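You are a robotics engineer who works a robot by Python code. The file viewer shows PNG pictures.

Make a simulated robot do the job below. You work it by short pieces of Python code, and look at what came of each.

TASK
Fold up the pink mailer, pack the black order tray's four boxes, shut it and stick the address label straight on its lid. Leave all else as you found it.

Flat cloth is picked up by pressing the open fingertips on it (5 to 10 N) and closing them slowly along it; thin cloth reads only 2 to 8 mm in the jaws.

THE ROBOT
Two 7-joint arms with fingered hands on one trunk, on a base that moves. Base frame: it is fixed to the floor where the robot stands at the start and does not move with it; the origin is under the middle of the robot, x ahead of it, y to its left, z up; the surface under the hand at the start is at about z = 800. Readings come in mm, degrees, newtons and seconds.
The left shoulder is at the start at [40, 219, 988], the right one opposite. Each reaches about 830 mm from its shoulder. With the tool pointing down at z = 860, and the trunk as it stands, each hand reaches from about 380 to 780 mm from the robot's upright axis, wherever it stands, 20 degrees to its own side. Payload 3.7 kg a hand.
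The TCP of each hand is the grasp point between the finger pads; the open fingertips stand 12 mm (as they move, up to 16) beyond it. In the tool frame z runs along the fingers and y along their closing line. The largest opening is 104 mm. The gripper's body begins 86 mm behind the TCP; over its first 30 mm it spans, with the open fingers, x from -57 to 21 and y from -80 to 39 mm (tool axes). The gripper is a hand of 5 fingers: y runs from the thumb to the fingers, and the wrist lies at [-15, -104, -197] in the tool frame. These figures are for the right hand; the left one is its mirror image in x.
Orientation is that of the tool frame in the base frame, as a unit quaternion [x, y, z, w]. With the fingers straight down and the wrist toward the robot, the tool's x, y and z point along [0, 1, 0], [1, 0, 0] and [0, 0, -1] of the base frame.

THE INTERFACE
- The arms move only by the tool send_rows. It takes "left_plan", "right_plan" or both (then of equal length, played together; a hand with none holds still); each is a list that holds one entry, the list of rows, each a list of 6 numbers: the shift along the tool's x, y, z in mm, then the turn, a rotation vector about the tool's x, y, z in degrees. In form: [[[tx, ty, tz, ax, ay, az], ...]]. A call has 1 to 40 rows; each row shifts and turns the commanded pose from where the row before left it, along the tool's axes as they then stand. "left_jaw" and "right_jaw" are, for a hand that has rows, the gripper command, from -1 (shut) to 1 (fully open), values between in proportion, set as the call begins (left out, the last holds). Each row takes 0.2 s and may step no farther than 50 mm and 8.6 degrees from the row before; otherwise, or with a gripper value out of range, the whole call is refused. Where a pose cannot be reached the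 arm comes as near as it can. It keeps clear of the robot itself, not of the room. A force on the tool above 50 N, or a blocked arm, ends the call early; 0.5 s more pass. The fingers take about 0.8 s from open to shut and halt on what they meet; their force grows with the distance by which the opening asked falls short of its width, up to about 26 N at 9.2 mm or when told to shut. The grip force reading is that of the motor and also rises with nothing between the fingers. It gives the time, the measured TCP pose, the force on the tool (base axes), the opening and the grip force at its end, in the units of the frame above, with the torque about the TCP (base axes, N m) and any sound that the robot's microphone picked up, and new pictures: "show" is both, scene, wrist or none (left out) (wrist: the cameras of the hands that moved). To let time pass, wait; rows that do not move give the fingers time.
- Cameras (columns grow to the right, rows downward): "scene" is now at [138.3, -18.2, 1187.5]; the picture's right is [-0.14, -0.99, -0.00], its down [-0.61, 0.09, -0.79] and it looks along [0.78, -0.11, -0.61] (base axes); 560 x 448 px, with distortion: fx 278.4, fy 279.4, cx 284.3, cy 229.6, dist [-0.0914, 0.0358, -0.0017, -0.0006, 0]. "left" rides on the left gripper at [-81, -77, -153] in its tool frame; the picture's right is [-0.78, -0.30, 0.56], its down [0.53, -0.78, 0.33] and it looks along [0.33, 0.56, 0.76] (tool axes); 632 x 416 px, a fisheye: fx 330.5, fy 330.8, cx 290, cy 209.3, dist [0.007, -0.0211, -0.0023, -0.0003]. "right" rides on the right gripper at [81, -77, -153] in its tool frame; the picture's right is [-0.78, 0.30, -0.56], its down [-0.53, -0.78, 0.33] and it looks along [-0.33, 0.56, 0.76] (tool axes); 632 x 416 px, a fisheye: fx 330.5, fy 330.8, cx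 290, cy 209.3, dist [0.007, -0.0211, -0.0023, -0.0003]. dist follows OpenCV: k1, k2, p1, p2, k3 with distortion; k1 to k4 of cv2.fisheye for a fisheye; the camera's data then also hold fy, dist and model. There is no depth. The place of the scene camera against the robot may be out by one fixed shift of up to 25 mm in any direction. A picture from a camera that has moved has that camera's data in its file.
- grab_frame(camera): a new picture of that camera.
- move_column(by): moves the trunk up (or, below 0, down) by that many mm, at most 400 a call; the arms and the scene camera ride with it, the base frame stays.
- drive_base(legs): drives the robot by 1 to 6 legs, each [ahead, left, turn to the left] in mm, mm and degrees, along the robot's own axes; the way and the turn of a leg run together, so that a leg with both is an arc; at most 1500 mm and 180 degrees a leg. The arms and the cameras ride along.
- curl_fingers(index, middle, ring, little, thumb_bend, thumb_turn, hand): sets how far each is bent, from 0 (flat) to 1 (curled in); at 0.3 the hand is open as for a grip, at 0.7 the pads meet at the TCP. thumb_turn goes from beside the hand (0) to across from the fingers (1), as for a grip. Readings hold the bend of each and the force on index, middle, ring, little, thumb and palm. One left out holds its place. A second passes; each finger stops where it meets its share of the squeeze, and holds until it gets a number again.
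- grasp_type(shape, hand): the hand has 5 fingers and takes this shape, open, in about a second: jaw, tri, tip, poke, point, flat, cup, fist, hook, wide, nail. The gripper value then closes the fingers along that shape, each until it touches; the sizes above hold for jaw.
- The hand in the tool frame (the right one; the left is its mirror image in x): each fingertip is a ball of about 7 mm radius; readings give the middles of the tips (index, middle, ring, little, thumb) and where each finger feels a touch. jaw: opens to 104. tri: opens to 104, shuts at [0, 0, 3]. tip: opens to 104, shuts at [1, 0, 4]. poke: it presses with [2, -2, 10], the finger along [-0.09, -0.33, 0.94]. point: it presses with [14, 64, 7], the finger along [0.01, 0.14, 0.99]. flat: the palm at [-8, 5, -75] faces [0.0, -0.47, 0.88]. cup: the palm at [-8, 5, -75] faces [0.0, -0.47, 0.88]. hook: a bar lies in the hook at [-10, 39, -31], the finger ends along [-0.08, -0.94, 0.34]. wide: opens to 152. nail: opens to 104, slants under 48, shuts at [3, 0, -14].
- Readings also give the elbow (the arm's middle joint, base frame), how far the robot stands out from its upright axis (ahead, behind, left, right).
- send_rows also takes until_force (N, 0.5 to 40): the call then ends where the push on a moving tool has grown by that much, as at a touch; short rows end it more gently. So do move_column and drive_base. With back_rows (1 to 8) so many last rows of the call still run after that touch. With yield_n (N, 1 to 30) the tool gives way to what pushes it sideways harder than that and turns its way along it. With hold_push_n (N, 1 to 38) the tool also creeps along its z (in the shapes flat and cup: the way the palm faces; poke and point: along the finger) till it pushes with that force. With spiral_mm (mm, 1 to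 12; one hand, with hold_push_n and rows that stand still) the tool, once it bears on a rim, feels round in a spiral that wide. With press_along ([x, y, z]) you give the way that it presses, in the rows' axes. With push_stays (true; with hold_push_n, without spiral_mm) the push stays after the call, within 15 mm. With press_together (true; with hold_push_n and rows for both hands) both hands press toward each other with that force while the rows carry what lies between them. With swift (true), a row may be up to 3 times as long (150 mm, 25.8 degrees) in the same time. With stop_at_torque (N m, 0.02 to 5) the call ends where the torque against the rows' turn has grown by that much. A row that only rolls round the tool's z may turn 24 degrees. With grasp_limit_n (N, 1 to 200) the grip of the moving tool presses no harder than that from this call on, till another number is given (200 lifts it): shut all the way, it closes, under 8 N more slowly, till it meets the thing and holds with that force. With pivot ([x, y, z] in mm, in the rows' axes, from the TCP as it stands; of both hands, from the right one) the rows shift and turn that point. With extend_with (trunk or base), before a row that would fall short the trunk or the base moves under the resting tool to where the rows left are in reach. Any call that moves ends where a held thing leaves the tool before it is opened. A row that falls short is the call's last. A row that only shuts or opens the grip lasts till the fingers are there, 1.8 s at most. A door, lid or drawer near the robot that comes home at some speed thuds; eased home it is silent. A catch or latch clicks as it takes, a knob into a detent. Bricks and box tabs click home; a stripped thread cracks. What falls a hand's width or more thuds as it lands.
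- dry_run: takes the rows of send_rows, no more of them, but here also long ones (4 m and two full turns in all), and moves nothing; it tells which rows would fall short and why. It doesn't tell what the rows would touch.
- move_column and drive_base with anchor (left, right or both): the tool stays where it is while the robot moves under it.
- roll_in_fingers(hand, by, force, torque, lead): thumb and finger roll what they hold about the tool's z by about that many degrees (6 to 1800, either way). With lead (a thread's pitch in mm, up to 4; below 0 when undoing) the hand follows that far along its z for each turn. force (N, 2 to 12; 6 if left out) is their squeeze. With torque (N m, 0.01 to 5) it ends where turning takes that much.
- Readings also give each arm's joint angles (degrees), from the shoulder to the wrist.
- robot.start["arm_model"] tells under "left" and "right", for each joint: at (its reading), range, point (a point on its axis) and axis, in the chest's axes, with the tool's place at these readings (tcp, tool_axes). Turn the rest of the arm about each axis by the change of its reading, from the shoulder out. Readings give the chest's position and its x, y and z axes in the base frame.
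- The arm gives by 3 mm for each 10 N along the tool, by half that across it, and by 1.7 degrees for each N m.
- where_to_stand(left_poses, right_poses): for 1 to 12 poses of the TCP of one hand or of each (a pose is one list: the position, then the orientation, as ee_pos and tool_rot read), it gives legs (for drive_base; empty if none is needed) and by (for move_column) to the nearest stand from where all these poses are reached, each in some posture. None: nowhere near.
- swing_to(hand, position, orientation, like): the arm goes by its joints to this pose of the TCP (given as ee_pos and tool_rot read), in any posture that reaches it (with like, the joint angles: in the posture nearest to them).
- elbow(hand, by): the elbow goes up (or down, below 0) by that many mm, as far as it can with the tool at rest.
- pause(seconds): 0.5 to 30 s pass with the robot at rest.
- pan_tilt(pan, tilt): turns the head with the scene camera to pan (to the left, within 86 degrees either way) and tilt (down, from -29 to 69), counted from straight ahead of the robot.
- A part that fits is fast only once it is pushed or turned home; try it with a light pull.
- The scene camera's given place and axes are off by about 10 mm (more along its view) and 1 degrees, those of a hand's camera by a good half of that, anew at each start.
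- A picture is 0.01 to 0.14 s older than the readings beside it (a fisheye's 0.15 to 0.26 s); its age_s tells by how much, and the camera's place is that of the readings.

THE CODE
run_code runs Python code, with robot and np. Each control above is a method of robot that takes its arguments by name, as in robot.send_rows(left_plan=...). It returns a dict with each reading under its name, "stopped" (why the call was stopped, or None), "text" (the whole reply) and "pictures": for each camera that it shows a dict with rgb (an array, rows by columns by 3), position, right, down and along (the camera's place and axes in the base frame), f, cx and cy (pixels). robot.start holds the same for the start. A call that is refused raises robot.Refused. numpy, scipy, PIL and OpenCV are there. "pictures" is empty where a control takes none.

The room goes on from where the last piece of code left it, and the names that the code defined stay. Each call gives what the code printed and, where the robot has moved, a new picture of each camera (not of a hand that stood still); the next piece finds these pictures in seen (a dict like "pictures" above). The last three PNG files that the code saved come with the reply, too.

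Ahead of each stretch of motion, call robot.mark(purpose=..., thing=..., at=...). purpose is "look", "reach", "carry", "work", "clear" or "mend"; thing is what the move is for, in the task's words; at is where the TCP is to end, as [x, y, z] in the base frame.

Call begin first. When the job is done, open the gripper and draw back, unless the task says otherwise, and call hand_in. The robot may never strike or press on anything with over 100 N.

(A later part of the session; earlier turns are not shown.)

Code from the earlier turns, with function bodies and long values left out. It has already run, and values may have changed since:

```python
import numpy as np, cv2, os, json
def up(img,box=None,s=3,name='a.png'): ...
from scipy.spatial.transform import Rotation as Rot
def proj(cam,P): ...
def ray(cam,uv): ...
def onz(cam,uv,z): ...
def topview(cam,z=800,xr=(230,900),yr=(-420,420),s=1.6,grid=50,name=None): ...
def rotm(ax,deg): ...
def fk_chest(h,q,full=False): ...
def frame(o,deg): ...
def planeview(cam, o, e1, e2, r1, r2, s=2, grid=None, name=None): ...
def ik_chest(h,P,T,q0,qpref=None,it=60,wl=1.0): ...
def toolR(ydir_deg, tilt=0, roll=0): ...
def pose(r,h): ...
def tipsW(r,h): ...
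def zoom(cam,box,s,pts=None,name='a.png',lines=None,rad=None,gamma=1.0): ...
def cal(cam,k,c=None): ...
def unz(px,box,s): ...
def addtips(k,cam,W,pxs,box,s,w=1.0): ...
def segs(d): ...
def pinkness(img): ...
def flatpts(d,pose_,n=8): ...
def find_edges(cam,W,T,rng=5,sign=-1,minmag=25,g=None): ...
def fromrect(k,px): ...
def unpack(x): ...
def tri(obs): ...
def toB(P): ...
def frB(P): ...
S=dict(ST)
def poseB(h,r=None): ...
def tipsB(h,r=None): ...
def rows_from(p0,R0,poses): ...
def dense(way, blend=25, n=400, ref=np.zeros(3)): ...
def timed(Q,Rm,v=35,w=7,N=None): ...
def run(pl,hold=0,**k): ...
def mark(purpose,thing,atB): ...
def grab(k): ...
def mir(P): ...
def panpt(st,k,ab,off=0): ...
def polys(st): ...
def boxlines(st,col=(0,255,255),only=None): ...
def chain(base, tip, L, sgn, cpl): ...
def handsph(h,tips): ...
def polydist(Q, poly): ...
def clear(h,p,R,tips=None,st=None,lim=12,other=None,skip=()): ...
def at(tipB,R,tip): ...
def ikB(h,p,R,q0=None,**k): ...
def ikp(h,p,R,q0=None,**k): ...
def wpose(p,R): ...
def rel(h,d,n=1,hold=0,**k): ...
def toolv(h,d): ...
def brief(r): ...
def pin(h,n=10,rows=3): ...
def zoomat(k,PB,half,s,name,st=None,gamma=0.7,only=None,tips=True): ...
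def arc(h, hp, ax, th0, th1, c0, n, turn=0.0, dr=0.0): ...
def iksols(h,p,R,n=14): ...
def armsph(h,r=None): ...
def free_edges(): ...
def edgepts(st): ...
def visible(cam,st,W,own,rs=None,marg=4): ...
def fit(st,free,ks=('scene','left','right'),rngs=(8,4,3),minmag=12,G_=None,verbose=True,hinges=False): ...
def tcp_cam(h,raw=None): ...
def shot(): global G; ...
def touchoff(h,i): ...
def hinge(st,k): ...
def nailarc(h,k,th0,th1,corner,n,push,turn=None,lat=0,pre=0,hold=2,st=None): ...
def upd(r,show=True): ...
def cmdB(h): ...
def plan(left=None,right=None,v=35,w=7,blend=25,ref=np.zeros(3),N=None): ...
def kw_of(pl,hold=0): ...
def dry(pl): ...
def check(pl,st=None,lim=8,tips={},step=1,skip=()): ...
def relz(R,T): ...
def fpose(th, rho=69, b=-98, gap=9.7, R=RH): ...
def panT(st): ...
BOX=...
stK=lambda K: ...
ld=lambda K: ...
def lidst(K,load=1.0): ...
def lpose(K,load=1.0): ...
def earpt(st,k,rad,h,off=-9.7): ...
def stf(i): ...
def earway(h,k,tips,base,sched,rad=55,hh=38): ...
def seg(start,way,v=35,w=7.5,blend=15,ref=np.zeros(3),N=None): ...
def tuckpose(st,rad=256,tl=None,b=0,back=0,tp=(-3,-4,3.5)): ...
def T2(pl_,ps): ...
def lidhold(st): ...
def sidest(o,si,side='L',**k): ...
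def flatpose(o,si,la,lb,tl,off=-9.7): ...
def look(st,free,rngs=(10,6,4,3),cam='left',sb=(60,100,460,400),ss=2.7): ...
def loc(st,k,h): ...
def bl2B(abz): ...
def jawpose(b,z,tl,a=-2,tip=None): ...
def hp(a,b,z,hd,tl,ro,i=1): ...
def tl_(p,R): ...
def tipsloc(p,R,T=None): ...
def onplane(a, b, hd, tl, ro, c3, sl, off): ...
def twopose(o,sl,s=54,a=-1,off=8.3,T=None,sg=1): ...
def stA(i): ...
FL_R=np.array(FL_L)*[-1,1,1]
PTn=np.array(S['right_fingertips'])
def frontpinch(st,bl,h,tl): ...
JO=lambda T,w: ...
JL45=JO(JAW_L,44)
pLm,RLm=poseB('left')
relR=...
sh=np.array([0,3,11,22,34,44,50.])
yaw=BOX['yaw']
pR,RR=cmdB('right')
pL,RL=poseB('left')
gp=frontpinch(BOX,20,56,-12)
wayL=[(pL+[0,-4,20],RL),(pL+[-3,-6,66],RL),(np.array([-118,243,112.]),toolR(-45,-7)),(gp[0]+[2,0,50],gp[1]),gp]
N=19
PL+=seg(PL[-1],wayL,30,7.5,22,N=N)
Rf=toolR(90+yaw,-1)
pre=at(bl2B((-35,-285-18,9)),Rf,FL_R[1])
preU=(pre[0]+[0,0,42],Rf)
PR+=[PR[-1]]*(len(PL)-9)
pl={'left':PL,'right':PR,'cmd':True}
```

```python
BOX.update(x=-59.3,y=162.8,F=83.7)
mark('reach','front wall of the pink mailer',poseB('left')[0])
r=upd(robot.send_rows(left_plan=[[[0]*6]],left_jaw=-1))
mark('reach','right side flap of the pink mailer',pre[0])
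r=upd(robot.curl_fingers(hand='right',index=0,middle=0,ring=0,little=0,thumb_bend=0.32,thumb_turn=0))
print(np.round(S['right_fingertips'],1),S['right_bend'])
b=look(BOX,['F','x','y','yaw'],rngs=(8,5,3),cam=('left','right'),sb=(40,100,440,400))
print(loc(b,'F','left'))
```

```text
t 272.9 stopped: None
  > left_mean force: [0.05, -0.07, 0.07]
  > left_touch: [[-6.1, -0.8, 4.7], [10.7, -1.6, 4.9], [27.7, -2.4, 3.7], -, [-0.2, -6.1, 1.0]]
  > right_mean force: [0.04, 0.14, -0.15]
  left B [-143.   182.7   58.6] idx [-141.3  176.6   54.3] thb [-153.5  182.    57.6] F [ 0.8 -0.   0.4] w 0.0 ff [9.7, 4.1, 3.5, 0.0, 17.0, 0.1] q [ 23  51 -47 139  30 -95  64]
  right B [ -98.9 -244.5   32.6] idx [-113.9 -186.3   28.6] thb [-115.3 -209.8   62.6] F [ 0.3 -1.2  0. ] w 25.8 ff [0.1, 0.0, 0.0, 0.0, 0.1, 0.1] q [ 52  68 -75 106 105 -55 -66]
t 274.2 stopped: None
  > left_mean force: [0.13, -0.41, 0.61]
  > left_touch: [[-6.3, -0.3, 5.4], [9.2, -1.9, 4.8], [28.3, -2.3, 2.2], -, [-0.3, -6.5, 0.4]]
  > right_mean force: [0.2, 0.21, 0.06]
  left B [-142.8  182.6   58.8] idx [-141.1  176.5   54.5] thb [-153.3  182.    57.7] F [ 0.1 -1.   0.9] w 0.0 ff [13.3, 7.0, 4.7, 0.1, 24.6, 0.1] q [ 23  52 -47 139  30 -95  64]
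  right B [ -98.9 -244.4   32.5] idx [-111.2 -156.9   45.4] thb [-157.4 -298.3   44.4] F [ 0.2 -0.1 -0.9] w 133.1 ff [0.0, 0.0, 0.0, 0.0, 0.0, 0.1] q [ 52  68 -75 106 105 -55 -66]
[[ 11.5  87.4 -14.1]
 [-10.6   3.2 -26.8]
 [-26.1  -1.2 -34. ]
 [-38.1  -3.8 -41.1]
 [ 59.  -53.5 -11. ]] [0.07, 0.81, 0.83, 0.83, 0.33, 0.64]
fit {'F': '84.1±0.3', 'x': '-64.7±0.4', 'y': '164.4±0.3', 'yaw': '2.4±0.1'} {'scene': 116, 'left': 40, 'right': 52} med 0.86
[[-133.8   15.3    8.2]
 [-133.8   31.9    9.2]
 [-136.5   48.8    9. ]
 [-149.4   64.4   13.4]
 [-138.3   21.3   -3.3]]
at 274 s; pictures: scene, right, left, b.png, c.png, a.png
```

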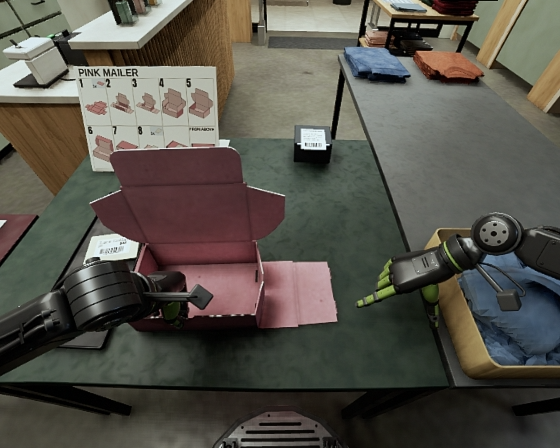

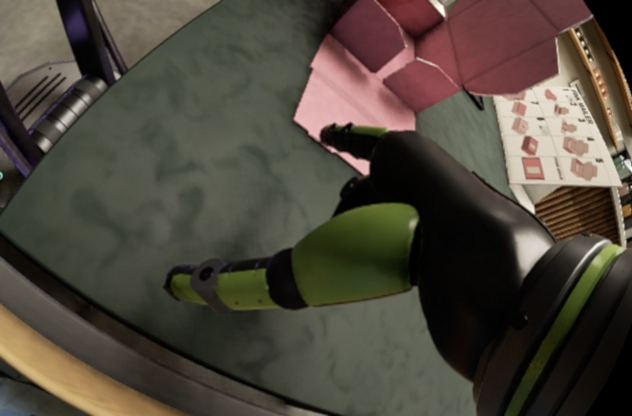

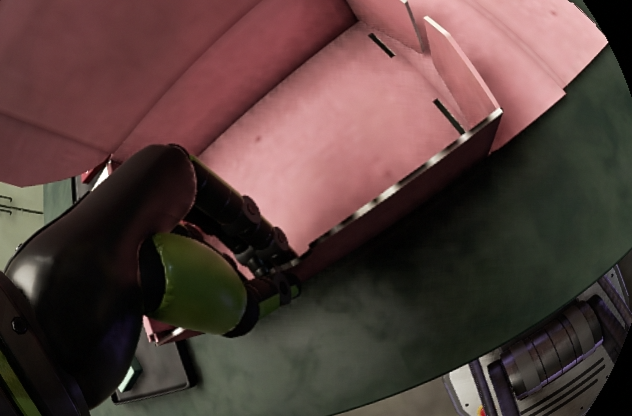

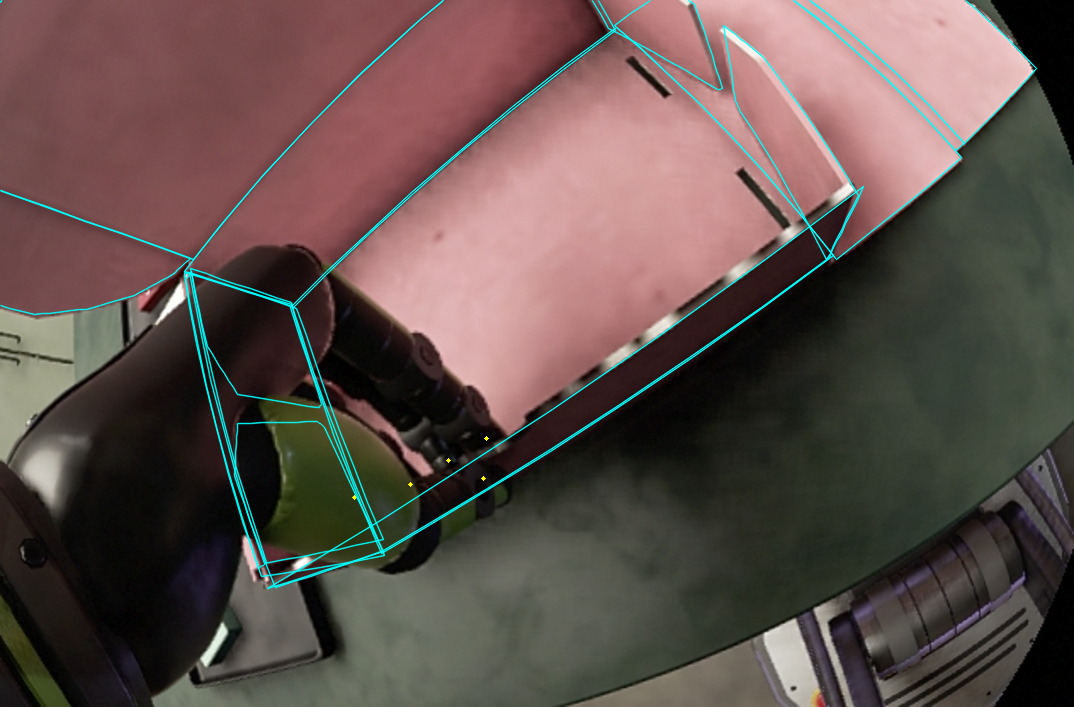

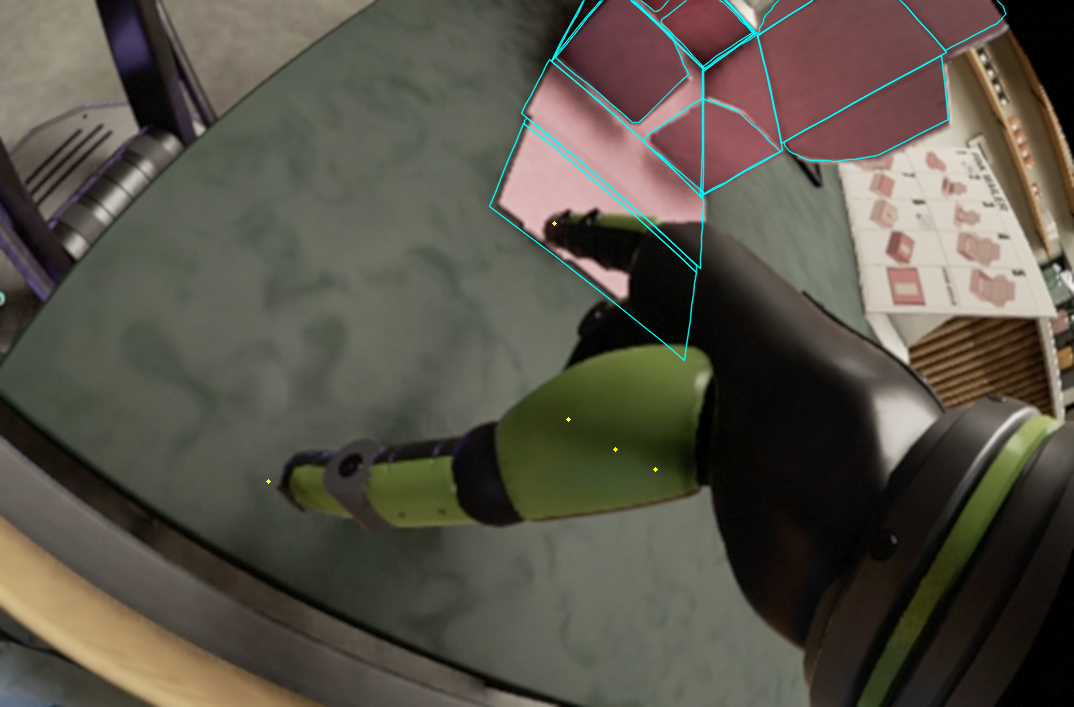

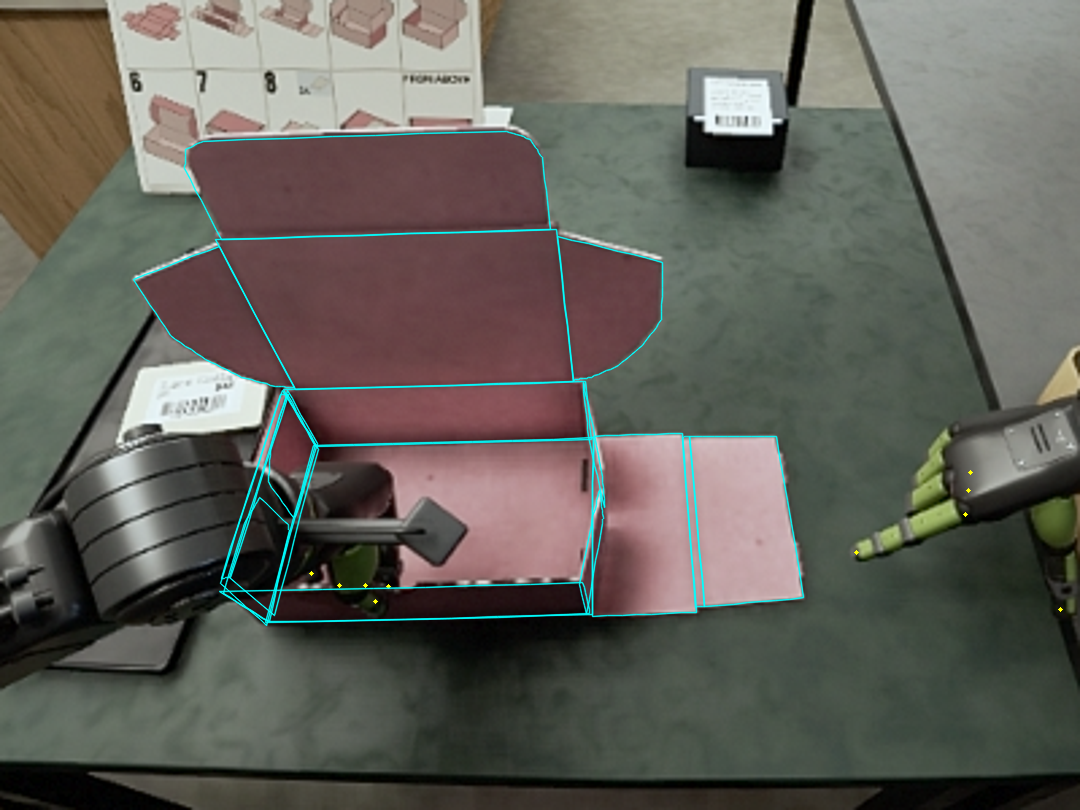

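```python
r=robot.grab_frame(camera='scene'); print([k for k in r if k!='pictures'][:12])
if 'right_fingertips' in r: upd(r,False); print(np.round(S['right_fingertips'],1),S['right_bend'])
b=look(dict(BOX,F=88,x=-63,yaw=2.4,y=164),['F','x','y','yaw','K'],rngs=(5,4,3),cam=('left','right'),sb=(40,100,440,400))
print(loc(b,'F','left'))
```

```text
['stopped', 'text', 'taken']
fit {'F': '84.9±0.3', 'x': '-66.2±0.4', 'y': '164.2±0.3', 'yaw': '2.7±0.1', 'K': '87.0±0.1'} {'scene': 115, 'left': 39, 'right': 56} med 0.53
[[-133.8   15.8    9. ]
 [-133.8   32.4   10.1]
 [-136.5   49.3    9.9]
 [-149.5   64.9   14.2]
 [-138.1   21.8   -2.5]]
at 274 s; pictures: b.png, c.png, a.png
```

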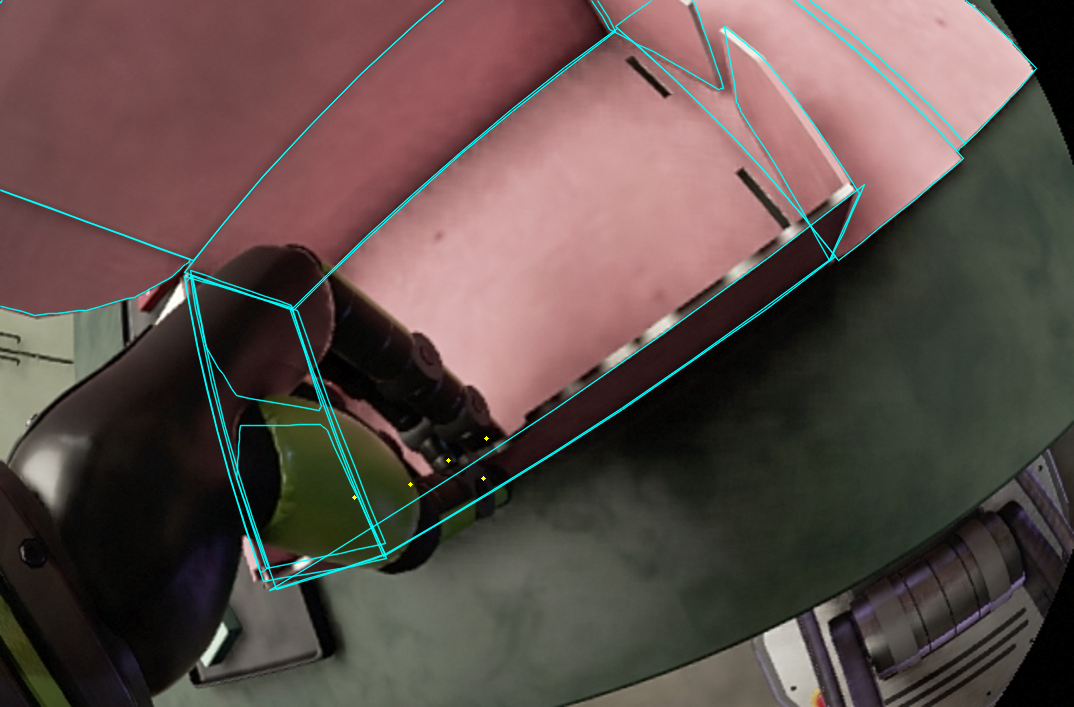

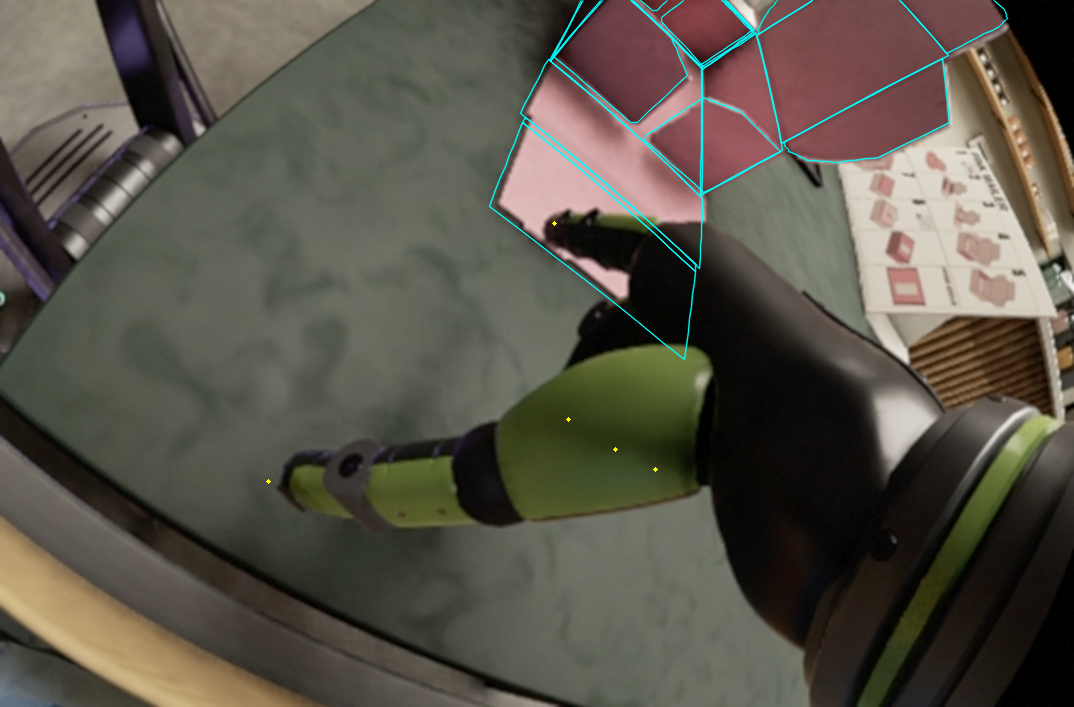

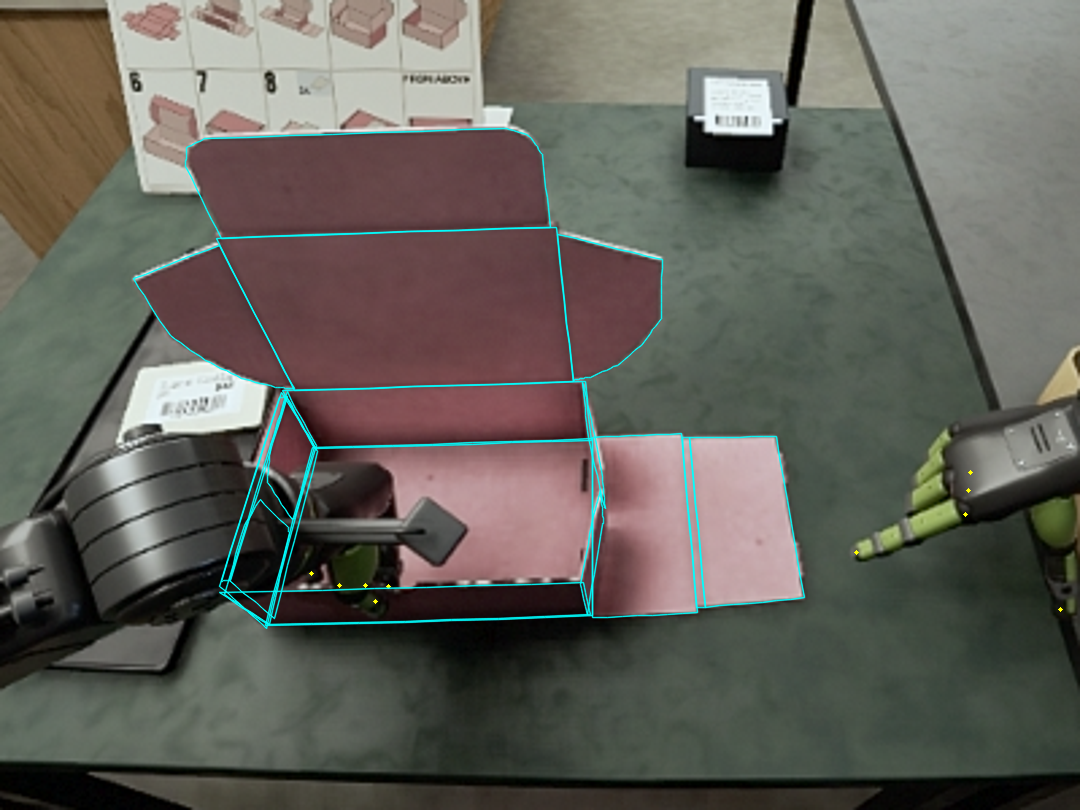

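```python
BOX.update(x=-65.2,y=164.2,yaw=2.5,F=87.5,K=87.2,pv=79.2)
hp=bl2B((79.2,0,-2.7)); ax=rotm([0,0,1],BOX['yaw'])@np.array([0,1.,0])
pL0,RL0=poseB('left')
def pitchL(th,turn):
    c0=pL0+RL0@np.array([0,-4,3.]); c=hp+rotm(ax,th)@(c0-hp); R=rotm(ax,turn)@RL0
    return at(c,R,(0,-4,3))
PL=[pitchL(t,t) for t in (2,6,11,16,20,22)]
print([np.round(p) for p,R in PL])
pl={'left':PL,'cmd':True}
print(dry(pl)); 
for p,R in PL[::5]: print(np.round(ikB('left',p,R)[0]))
print([j['range'] for j in robot.start['arm_model']['left']['joints']] if 'joints' in robot.start['arm_model']['left'] else robot.start['arm_model']['left'].keys())
```

```text
[array([-141.,  183.,   64.]), array([-136.,  183.,   75.]), array([-128.,  183.,   87.]), array([-120.,  184.,   99.]), array([-112.,  184.,  108.]), array([-108.,  184.,  113.])]
dry: every row is in reach []
True
[ 51.  59. -77. 138.  39. -86.  78.]
[ 80.  54. -90. 119.  78. -84.  67.]
dict_keys(['at', 'range', 'point', 'axis', 'slides', 'tcp', 'tool_axes'])
at 274 s; pictures: scene
```

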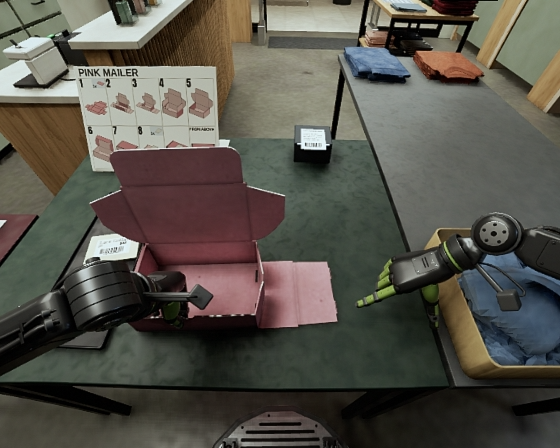

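```python
PL=[pitchL(t,t*0.75) for t in (2,6,11,16,20,22)]
pl={'left':PL,'cmd':True}
assert dry(pl)
mark('work','pink mailer (tip it up to free the right flap)',PL[-1][0])
r=run(pl)
print(np.round(S['right_fingertips'],1),S['right_bend'])
b=look(dict(BOX,pitch=21),['F','x','y','z','yaw','pitch','roll','oR','K'],rngs=(14,9,6,4,3),cam=('left','right'),sb=(40,100,440,400))
```

```text
dry: every row is in reach []
t 276.1 stopped: None
  > left_touch: [[-6.6, -1.2, 4.9], [10.0, -1.9, 4.7], [27.2, -4.5, -0.4], -, [0.1, -4.7, 1.8]]
  left B [-108.5  185.3  112.5] idx [-108.1  179.2  107.9] thb [-118.1  184.2  115.5] F [-0.6  0.3 -0.4] w 0.0 ff [14.4, 4.7, 3.7, 0.1, 23.4, 0.1] q [  45   47  -48  124   60 -105   60]
  right B [ -99.  -244.4   32.7] idx [-111.3 -147.8   57.1] thb [-203.5 -276.4   99.5] F [ 0.1  0.  -0.2] w 148.9 ff [0.1, 0.0, 0.0, 0.1, 0.0, 0.0] q [ 53  68 -75 107 105 -55 -66]
[[ 11.6  96.4 -25.7]
 [-10.   69.8  -7.2]
 [-29.7  60.4 -11.8]
 [-46.9  51.5 -26.1]
 [104.9 -32.1 -66. ]] [0.0, 0.24, 0.3, 0.38, 0.34, 0.12]
fit {'F': '87.6±0.5', 'x': '-63.5±0.7', 'y': '169.7±0.4', 'z': '0.4±0.6', 'yaw': '6.0±0.2', 'pitch': '21.4±0.3', 'roll': '-0.0±0.2', 'oR': '0.7±0.5', 'K': '86.3±0.4'} {'scene': 93, 'left': 33, 'right': 90} med 0.59
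at 276 s; pictures: scene, right, left, b.png, c.png, a.png
```

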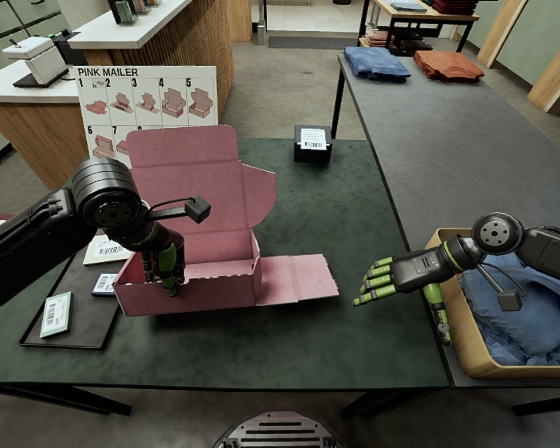

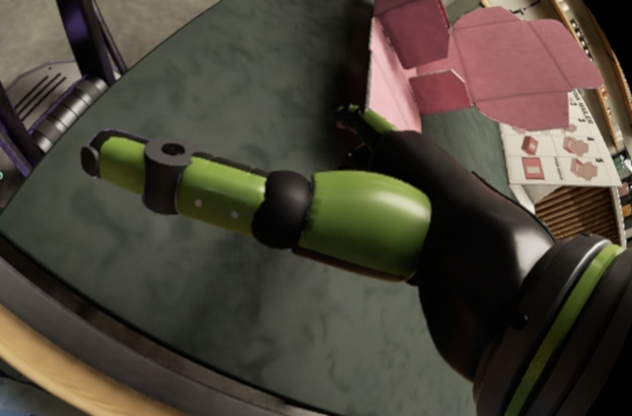

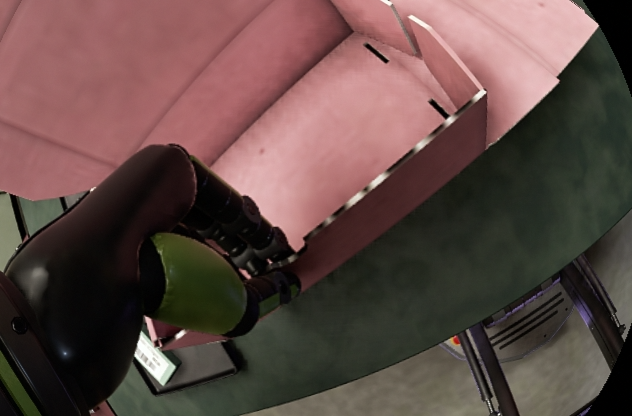

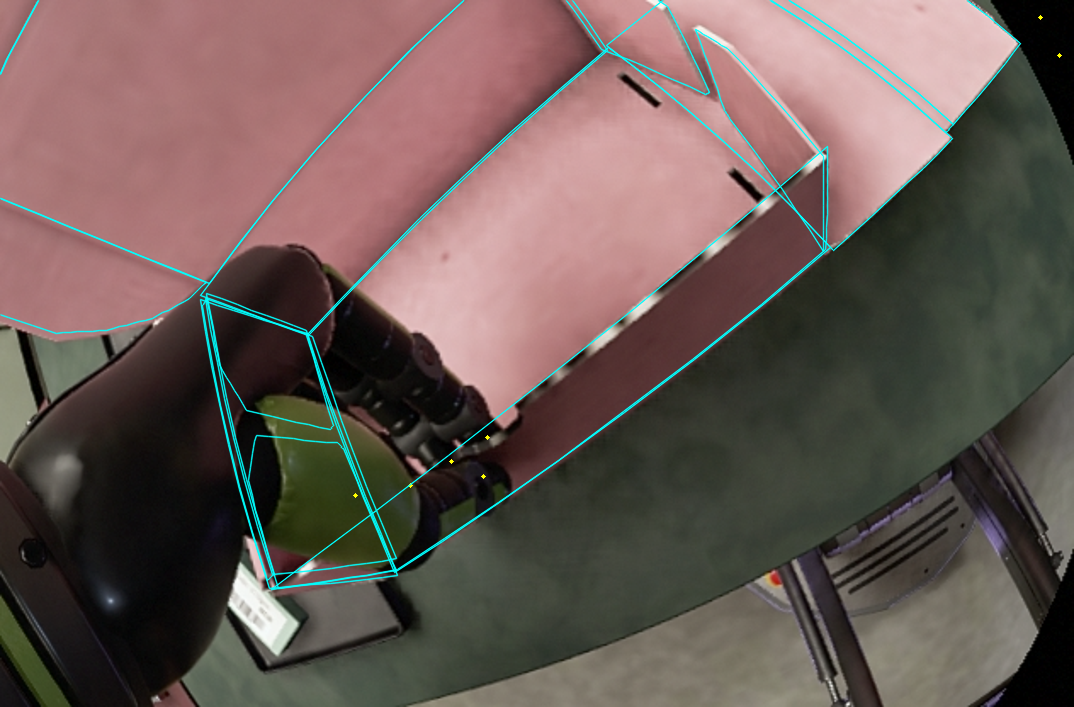

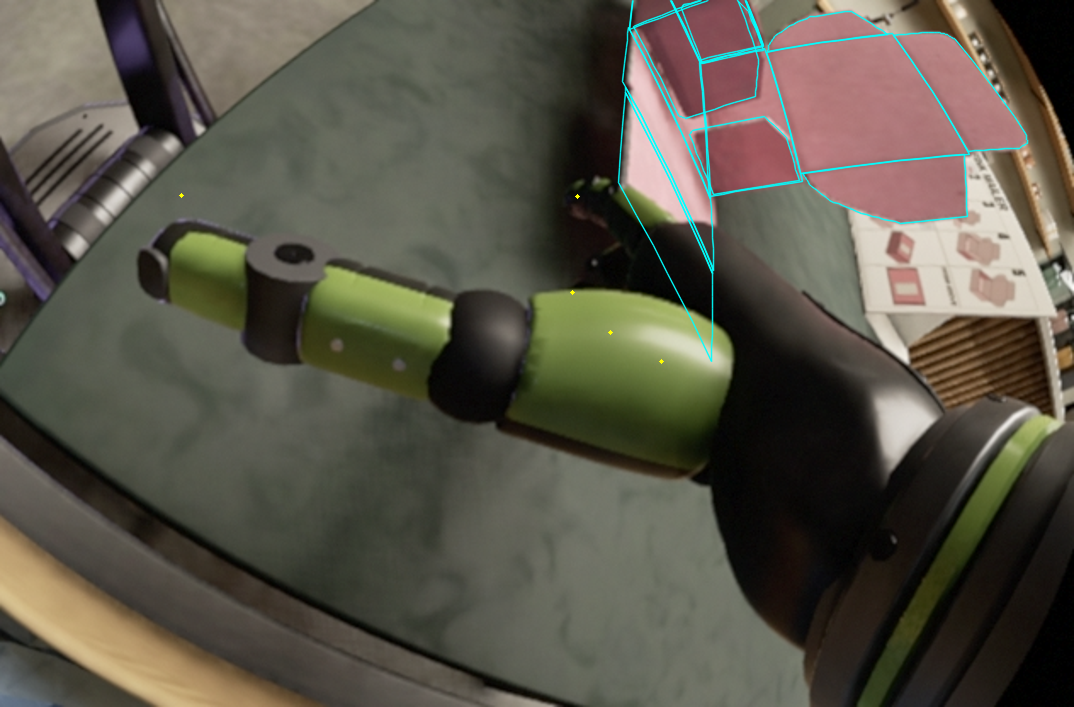

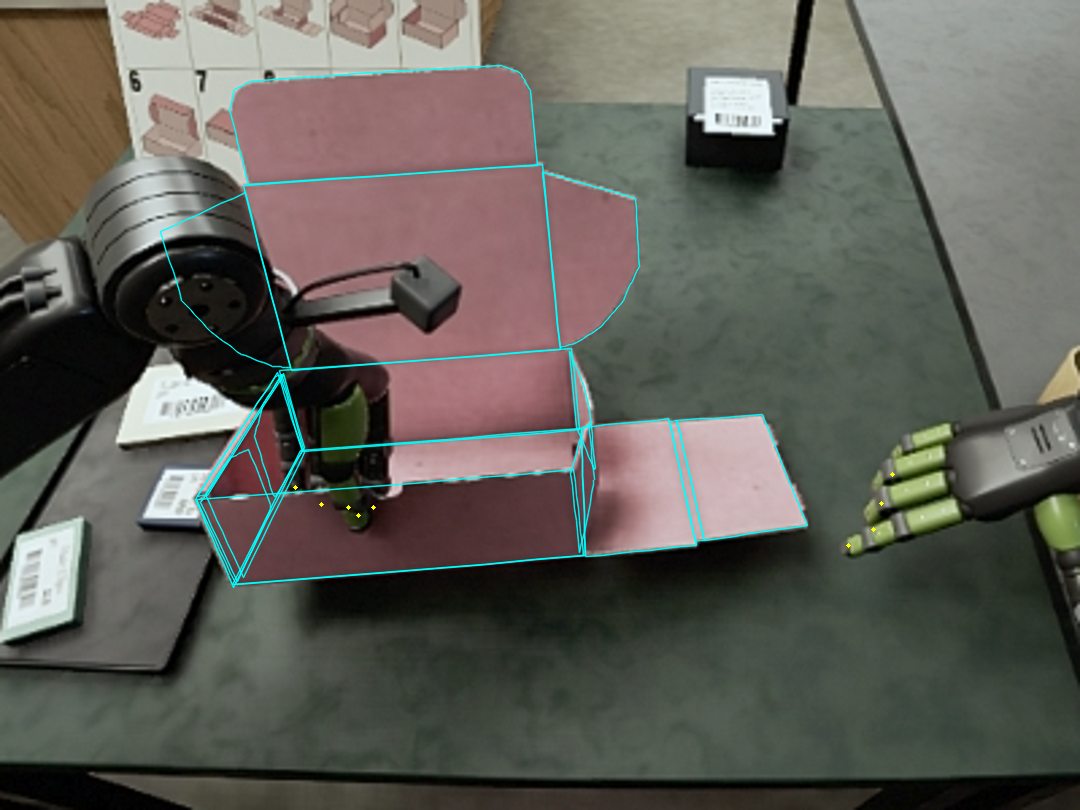

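```python
Bp=dict(b); 
BOX.update(x=-63.5,y=169.7,yaw=6.0,F=87.6,K=86.8); yaw=BOX['yaw']
FL_R[4]=(108,-22,-78)
Rf=toolR(90+yaw,-1)
pre=at(bl2B((-35,-285-14,10)),Rf,FL_R[1]); und=at(bl2B((-33,-285+21,9)),Rf,FL_R[1])
p0,R0=cmdB('right')
PR=[(p0+(pre[0]-p0)*f*[1,1,0]+[0,0,(pre[0][2]-p0[2])*g],Rot.from_rotvec(Rot.from_matrix(Rf@R0.T).as_rotvec()*f).as_matrix()@R0) for f,g in((0.15,0.05),(0.35,0.2),(0.55,0.45),(0.75,0.72),(0.9,0.92))]
PR+=[(pre[0]+(und[0]-pre[0])*f,Rf) for f in(0.1,0.45,0.8,1)]
for p,R in PR: print(np.round(p),np.round(p+R@FL_R[1]),clear('right',p,R,FL_R,Bp,20))
print(dry({'right':PR,'cmd':True}))
```

```text
[ -94. -244.   31.] [ -86. -137.   50.] {'iR': ('m2', 10.0)}
[ -88. -242.   24.] [ -81. -135.   44.] {'iR': ('m2', 10.7)}
[ -81. -241.   14.] [ -77. -134.   33.] {'iR': ('m2', 14.9)}
[ -75. -240.    3.] [ -73. -133.   22.] {'iR': ('r2', 19.4), 'table': ('m2', 16.3)}
[ -70. -239.   -6.] [ -69. -132.   13.] {'table': ('m2', 8.0)}
[ -67. -235.   -9.] [ -67. -128.   10.] {'table': ('m2', 4.5)}
[ -67. -223.   -9.] [ -68. -116.   10.] {'iR': ('r2', 13.8), 'table': ('m2', 4.1)}
[ -68. -211.  -10.] [ -68. -103.    9.] {'iR': ('r1', 6.3), 'table': ('m2', 3.8)}
[ -68. -204.  -10.] [-69. -96.   9.] {'iR': ('r1', 2.1), 'table': ('m2', 3.6)}
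dry: every row is in reach []
True
at 276 s; pictures: scene
```

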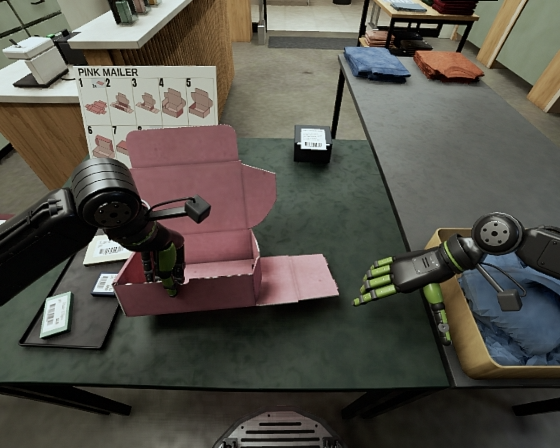

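```python
mark('reach','right side flap of the pink mailer',und[0])
r=run({'right':PR,'cmd':True})
print(np.round(S['right_fingertips'],1),S['right_bend'])
b=look(Bp,['x','y','yaw','pitch','oR'],rngs=(6,4,3),cam=('left','right'),sb=(40,100,440,400))
print(loc(b,'iR','right'))
```

```text
t 278.4 stopped: None
  > left_touch: [[-5.7, -0.6, 6.2], [10.5, -2.0, 5.2], [27.0, -4.9, 1.5], -, [0.4, -4.9, 2.1]]
  left B [-108.2  184.3  112.9] idx [-107.8  178.1  108.3] thb [-117.7  183.2  115.9] F [ 0.5 -0.6 -0.3] w 0.0 ff [14.1, 4.9, 4.1, 0.0, 23.5, 0.1] q [  45   47  -48  124   60 -105   60]
  right B [ -67.5 -203.5  -10.9] idx [ -89.4 -108.6   13.9] thb [-171.7 -240.3   68.6] F [ 0.2  0.6 -0.1] w 150.1 ff [0.0, 0.2, 0.0, 0.1, 0.0, 0.1] q [ 53  55 -78  95 103 -56 -71]
[[ 11.6  96.4 -25.7]
 [ -9.7 102.4 -15.9]
 [-32.7  95.7 -22.5]
 [-53.2  76.  -35.5]
 [107.5 -26.2 -79.3]] [0.0, 0.03, 0.03, 0.0, 0.31, 0.01]
fit {'x': '-63.7±0.6', 'y': '168.6±0.4', 'yaw': '6.4±0.2', 'pitch': '22.2±0.2', 'oR': '0.1±0.3'} {'scene': 90, 'left': 33, 'right': 72} med 0.70
[[ -52.5 -272.6  -39.2]
 [ -29.  -266.7  -40.3]
 [ -10.2 -273.5  -25.5]
 [   3.7 -293.2   -5.6]
 [-162.4 -394.3  -25.1]]
at 278 s; pictures: scene, right, b.png, c.png, a.png
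```

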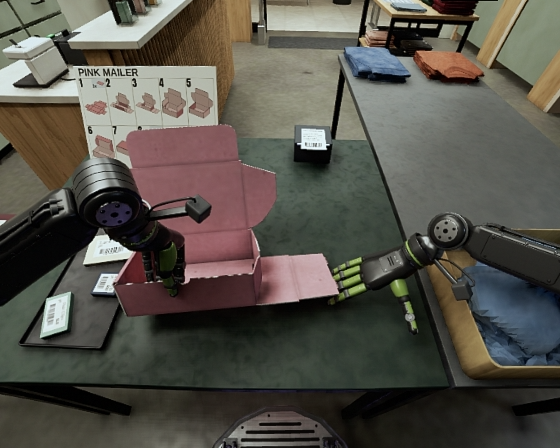

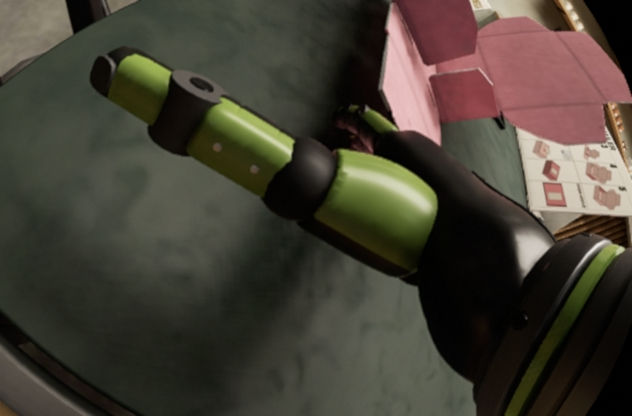

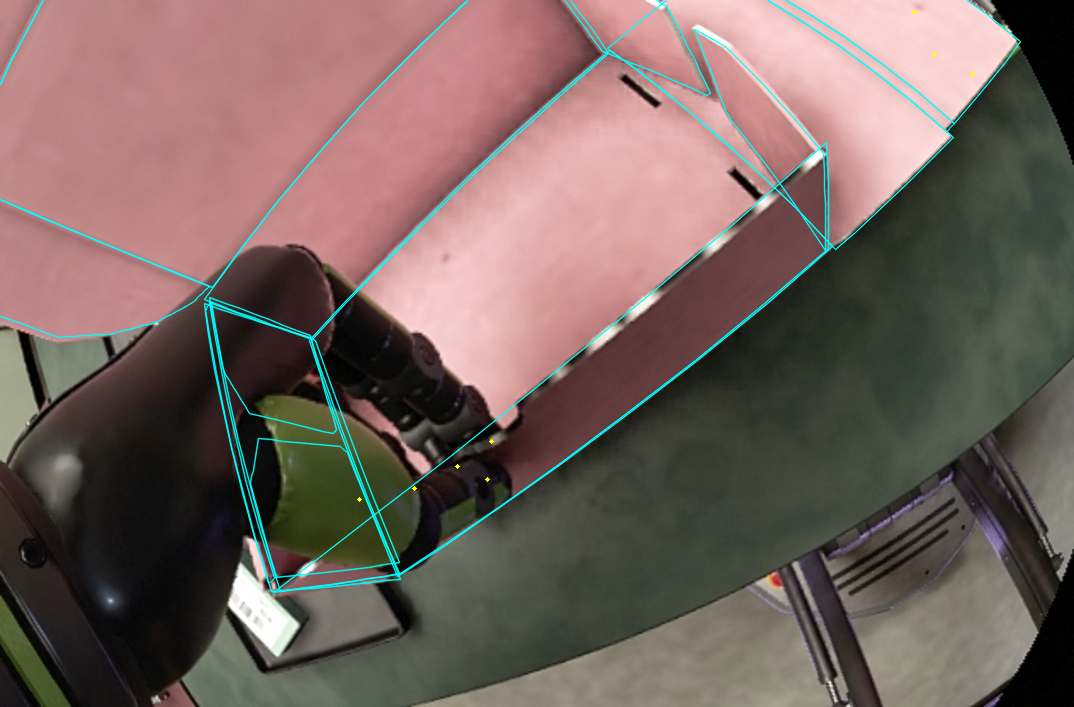

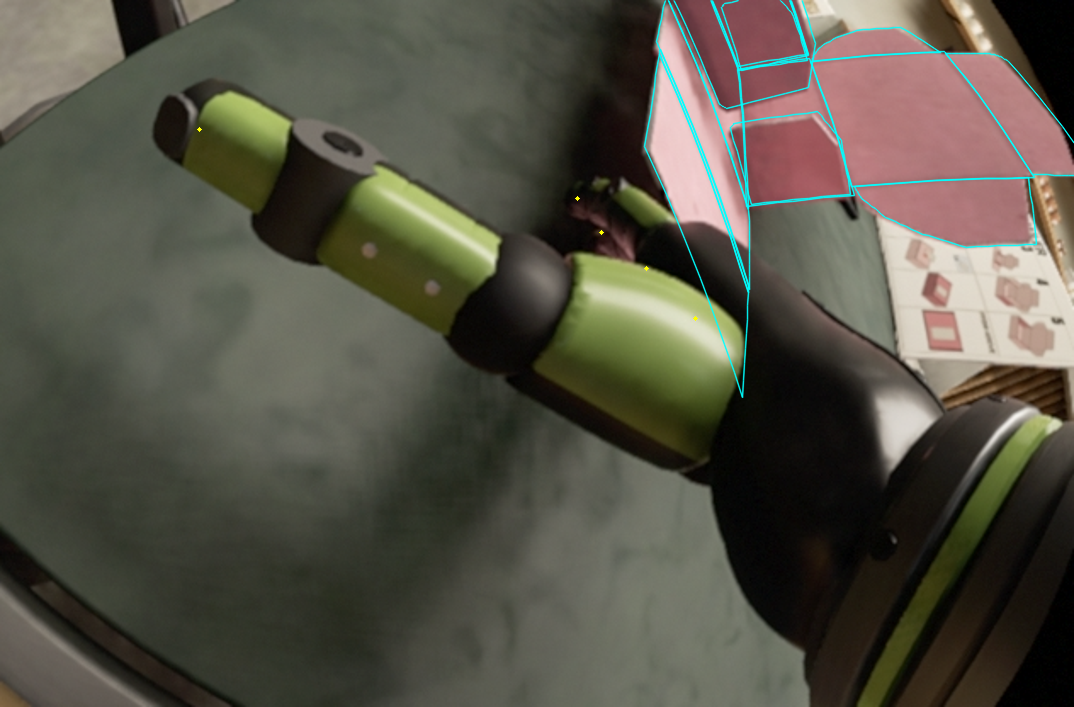

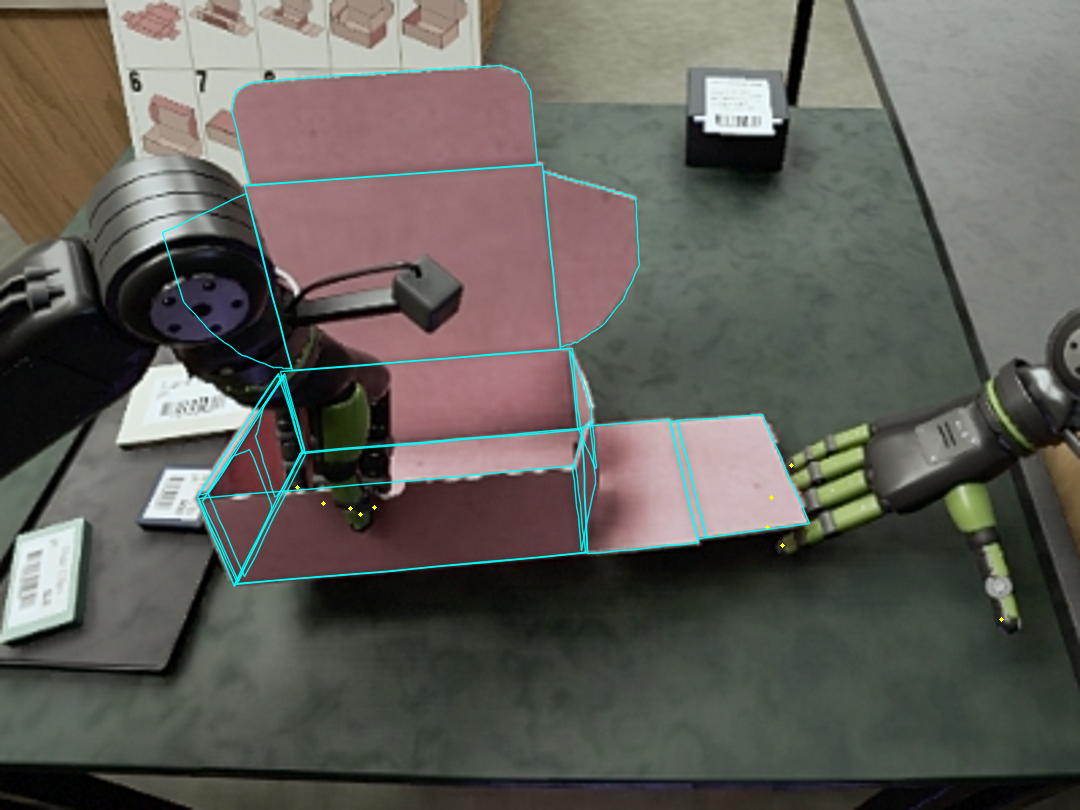

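```python
Bp=dict(b); BOX.update(x=-63.6,y=169.0,yaw=6.2); yaw=BOX['yaw']
FL_R[4]=(107.5,-26,-79)
def flatR(o,si,la,lb,tl,off=-9.7):
    return at(panpt(sidest(o,si,'R'),'iR',(la,-lb),off),toolR(BOX['yaw']+90,tl),FL_R[1])
hp=bl2B((79.2,0,-2.7)); ax=rotm([0,0,1],yaw)@np.array([0,1.,0])
pL0,RL0=poseB('left')
PL=[pitchL(-t,-t*0.75) for t in (2,6,11,16,20,21.6)]
print([np.round(p,1) for p,R in PL])
tR=flatR(12,8,-30,261,9,-14)
print('tip',np.round(tipsB('right')[1]),np.round(tR[0]+tR[1]@FL_R[1]))
PR=seg(cmdB('right'),[tR],10,ref=FL_R[1],N=6)
pl={'left':PL,'right':PR,'cmd':True}
print(clear('right',*tR,FL_R,sidest(12,8,'R'),20))
assert dry(pl)
mark('work','pink mailer (set it down and hold it by the front wall)',PL[-1][0])
r=run(pl)
r=pin('left',9,3)
b=look(sidest(12,8,'R'),['x','y','yaw','pitch','roll','oR','iR','F'],rngs=(10,6,4,3),cam=('left','right'),sb=(40,100,440,400))
print(loc(b,'iR','right'),loc(b,'F','left'))
```

```text
[array([-112.1,  183.8,  108.6]), array([-119.5,  183. ,   99.4]), array([-127.8,  182.1,   87.3]), array([-135.1,  181.3,   74.5]), array([-140. ,  180.8,   63.9]), array([-141.8,  180.6,   59.5])]
tip [ -69. -100.    4.] [-65. -93.  23.]
{'iR': ('m1', 1.7), 'table': ('m2', 17.6)}
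dry: every row is in reach []
t 280.8 stopped: None
  > left_touch: [[-5.7, 0.9, 5.4], [9.3, -3.1, 5.4], [27.1, -6.8, 0.3], -, [-0.1, -4.4, 0.6]]
  > right_touch: [-, [-13.5, 94.5, -48.7], -, -, -]
  left B [-142.   179.2   59.5] idx [-140.3  173.2   55.1] thb [-152.   178.    59.8] F [ 1.  -0.4  0.4] w 0.0 ff [17.8, 4.1, 3.4, 0.0, 24.8, 0.0] q [ 34  55 -59 139  33 -93  71]
  right B [ -65.3 -195.7  -15.9] idx [ -87.  -105.8   23.2] thb [-168.4 -244.5   58.6] F [-0.7  0.4 -0.6] w 150.1 ff [0.0, 0.8, 0.0, 0.0, 0.0, 0.1] q [ 48  55 -74  90 114 -56 -83]
t 281.9 stopped: None
  > left_mean force: [-0.18, 1.35, 6.37]
  > left_touch: [[-7.0, -0.5, 5.0], [8.3, -3.4, 5.2], [26.9, -6.8, 0.3], -, [0.2, -4.7, 0.7]]
  > right_mean force: [-0.11, -0.12, -0.59]
  > right_touch: [-, [-14.6, 93.9, -47.4], -, -, -]
  left B [-142.   181.5   56.7] idx [-140.2  175.5   52.3] thb [-151.9  180.3   56.9] F [-1.2  1.6  8.9] w 0.0 ff [17.9, 5.0, 2.6, 0.1, 25.9, 0.0] q [ 34  54 -60 138  32 -92  71]
  right B [ -65.7 -195.7  -15.9] idx [ -88.6 -106.2   21. ] thb [-168.8 -244.4   58.4] F [-0.9 -1.  -0.6] w 150.5 ff [0.0, 0.9, 0.0, 0.1, 0.1, 0.1] q [ 48  55 -74  90 114 -56 -83]
fit {'x': '-64.2±0.6', 'y': '172.4±0.4', 'yaw': '9.4±0.1', 'pitch': '-0.3±0.2', 'roll': '0.2±0.1', 'oR': '12.3±0.7', 'iR': '5.0±1.5', 'F': '87.0±0.3'} {'scene': 106, 'left': 31, 'right': 66} med 0.56
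[[ -69.4 -270.2  -19.7]
 [ -39.6 -260.7  -16.2]
 [ -24.1 -271.3  -19.6]
 [  -4.6 -296.7  -20.3]
 [-170.9 -398.9  -28.8]] [[-132.8   15.6    6.9]
 [-132.7   31.6    8. ]
 [-139.1   49.8    8.6]
 [-148.9   63.7   17.2]
 [-138.    22.3   -3.5]]
at 282 s; pictures: scene, right, left, b.png, c.png, a.png
```

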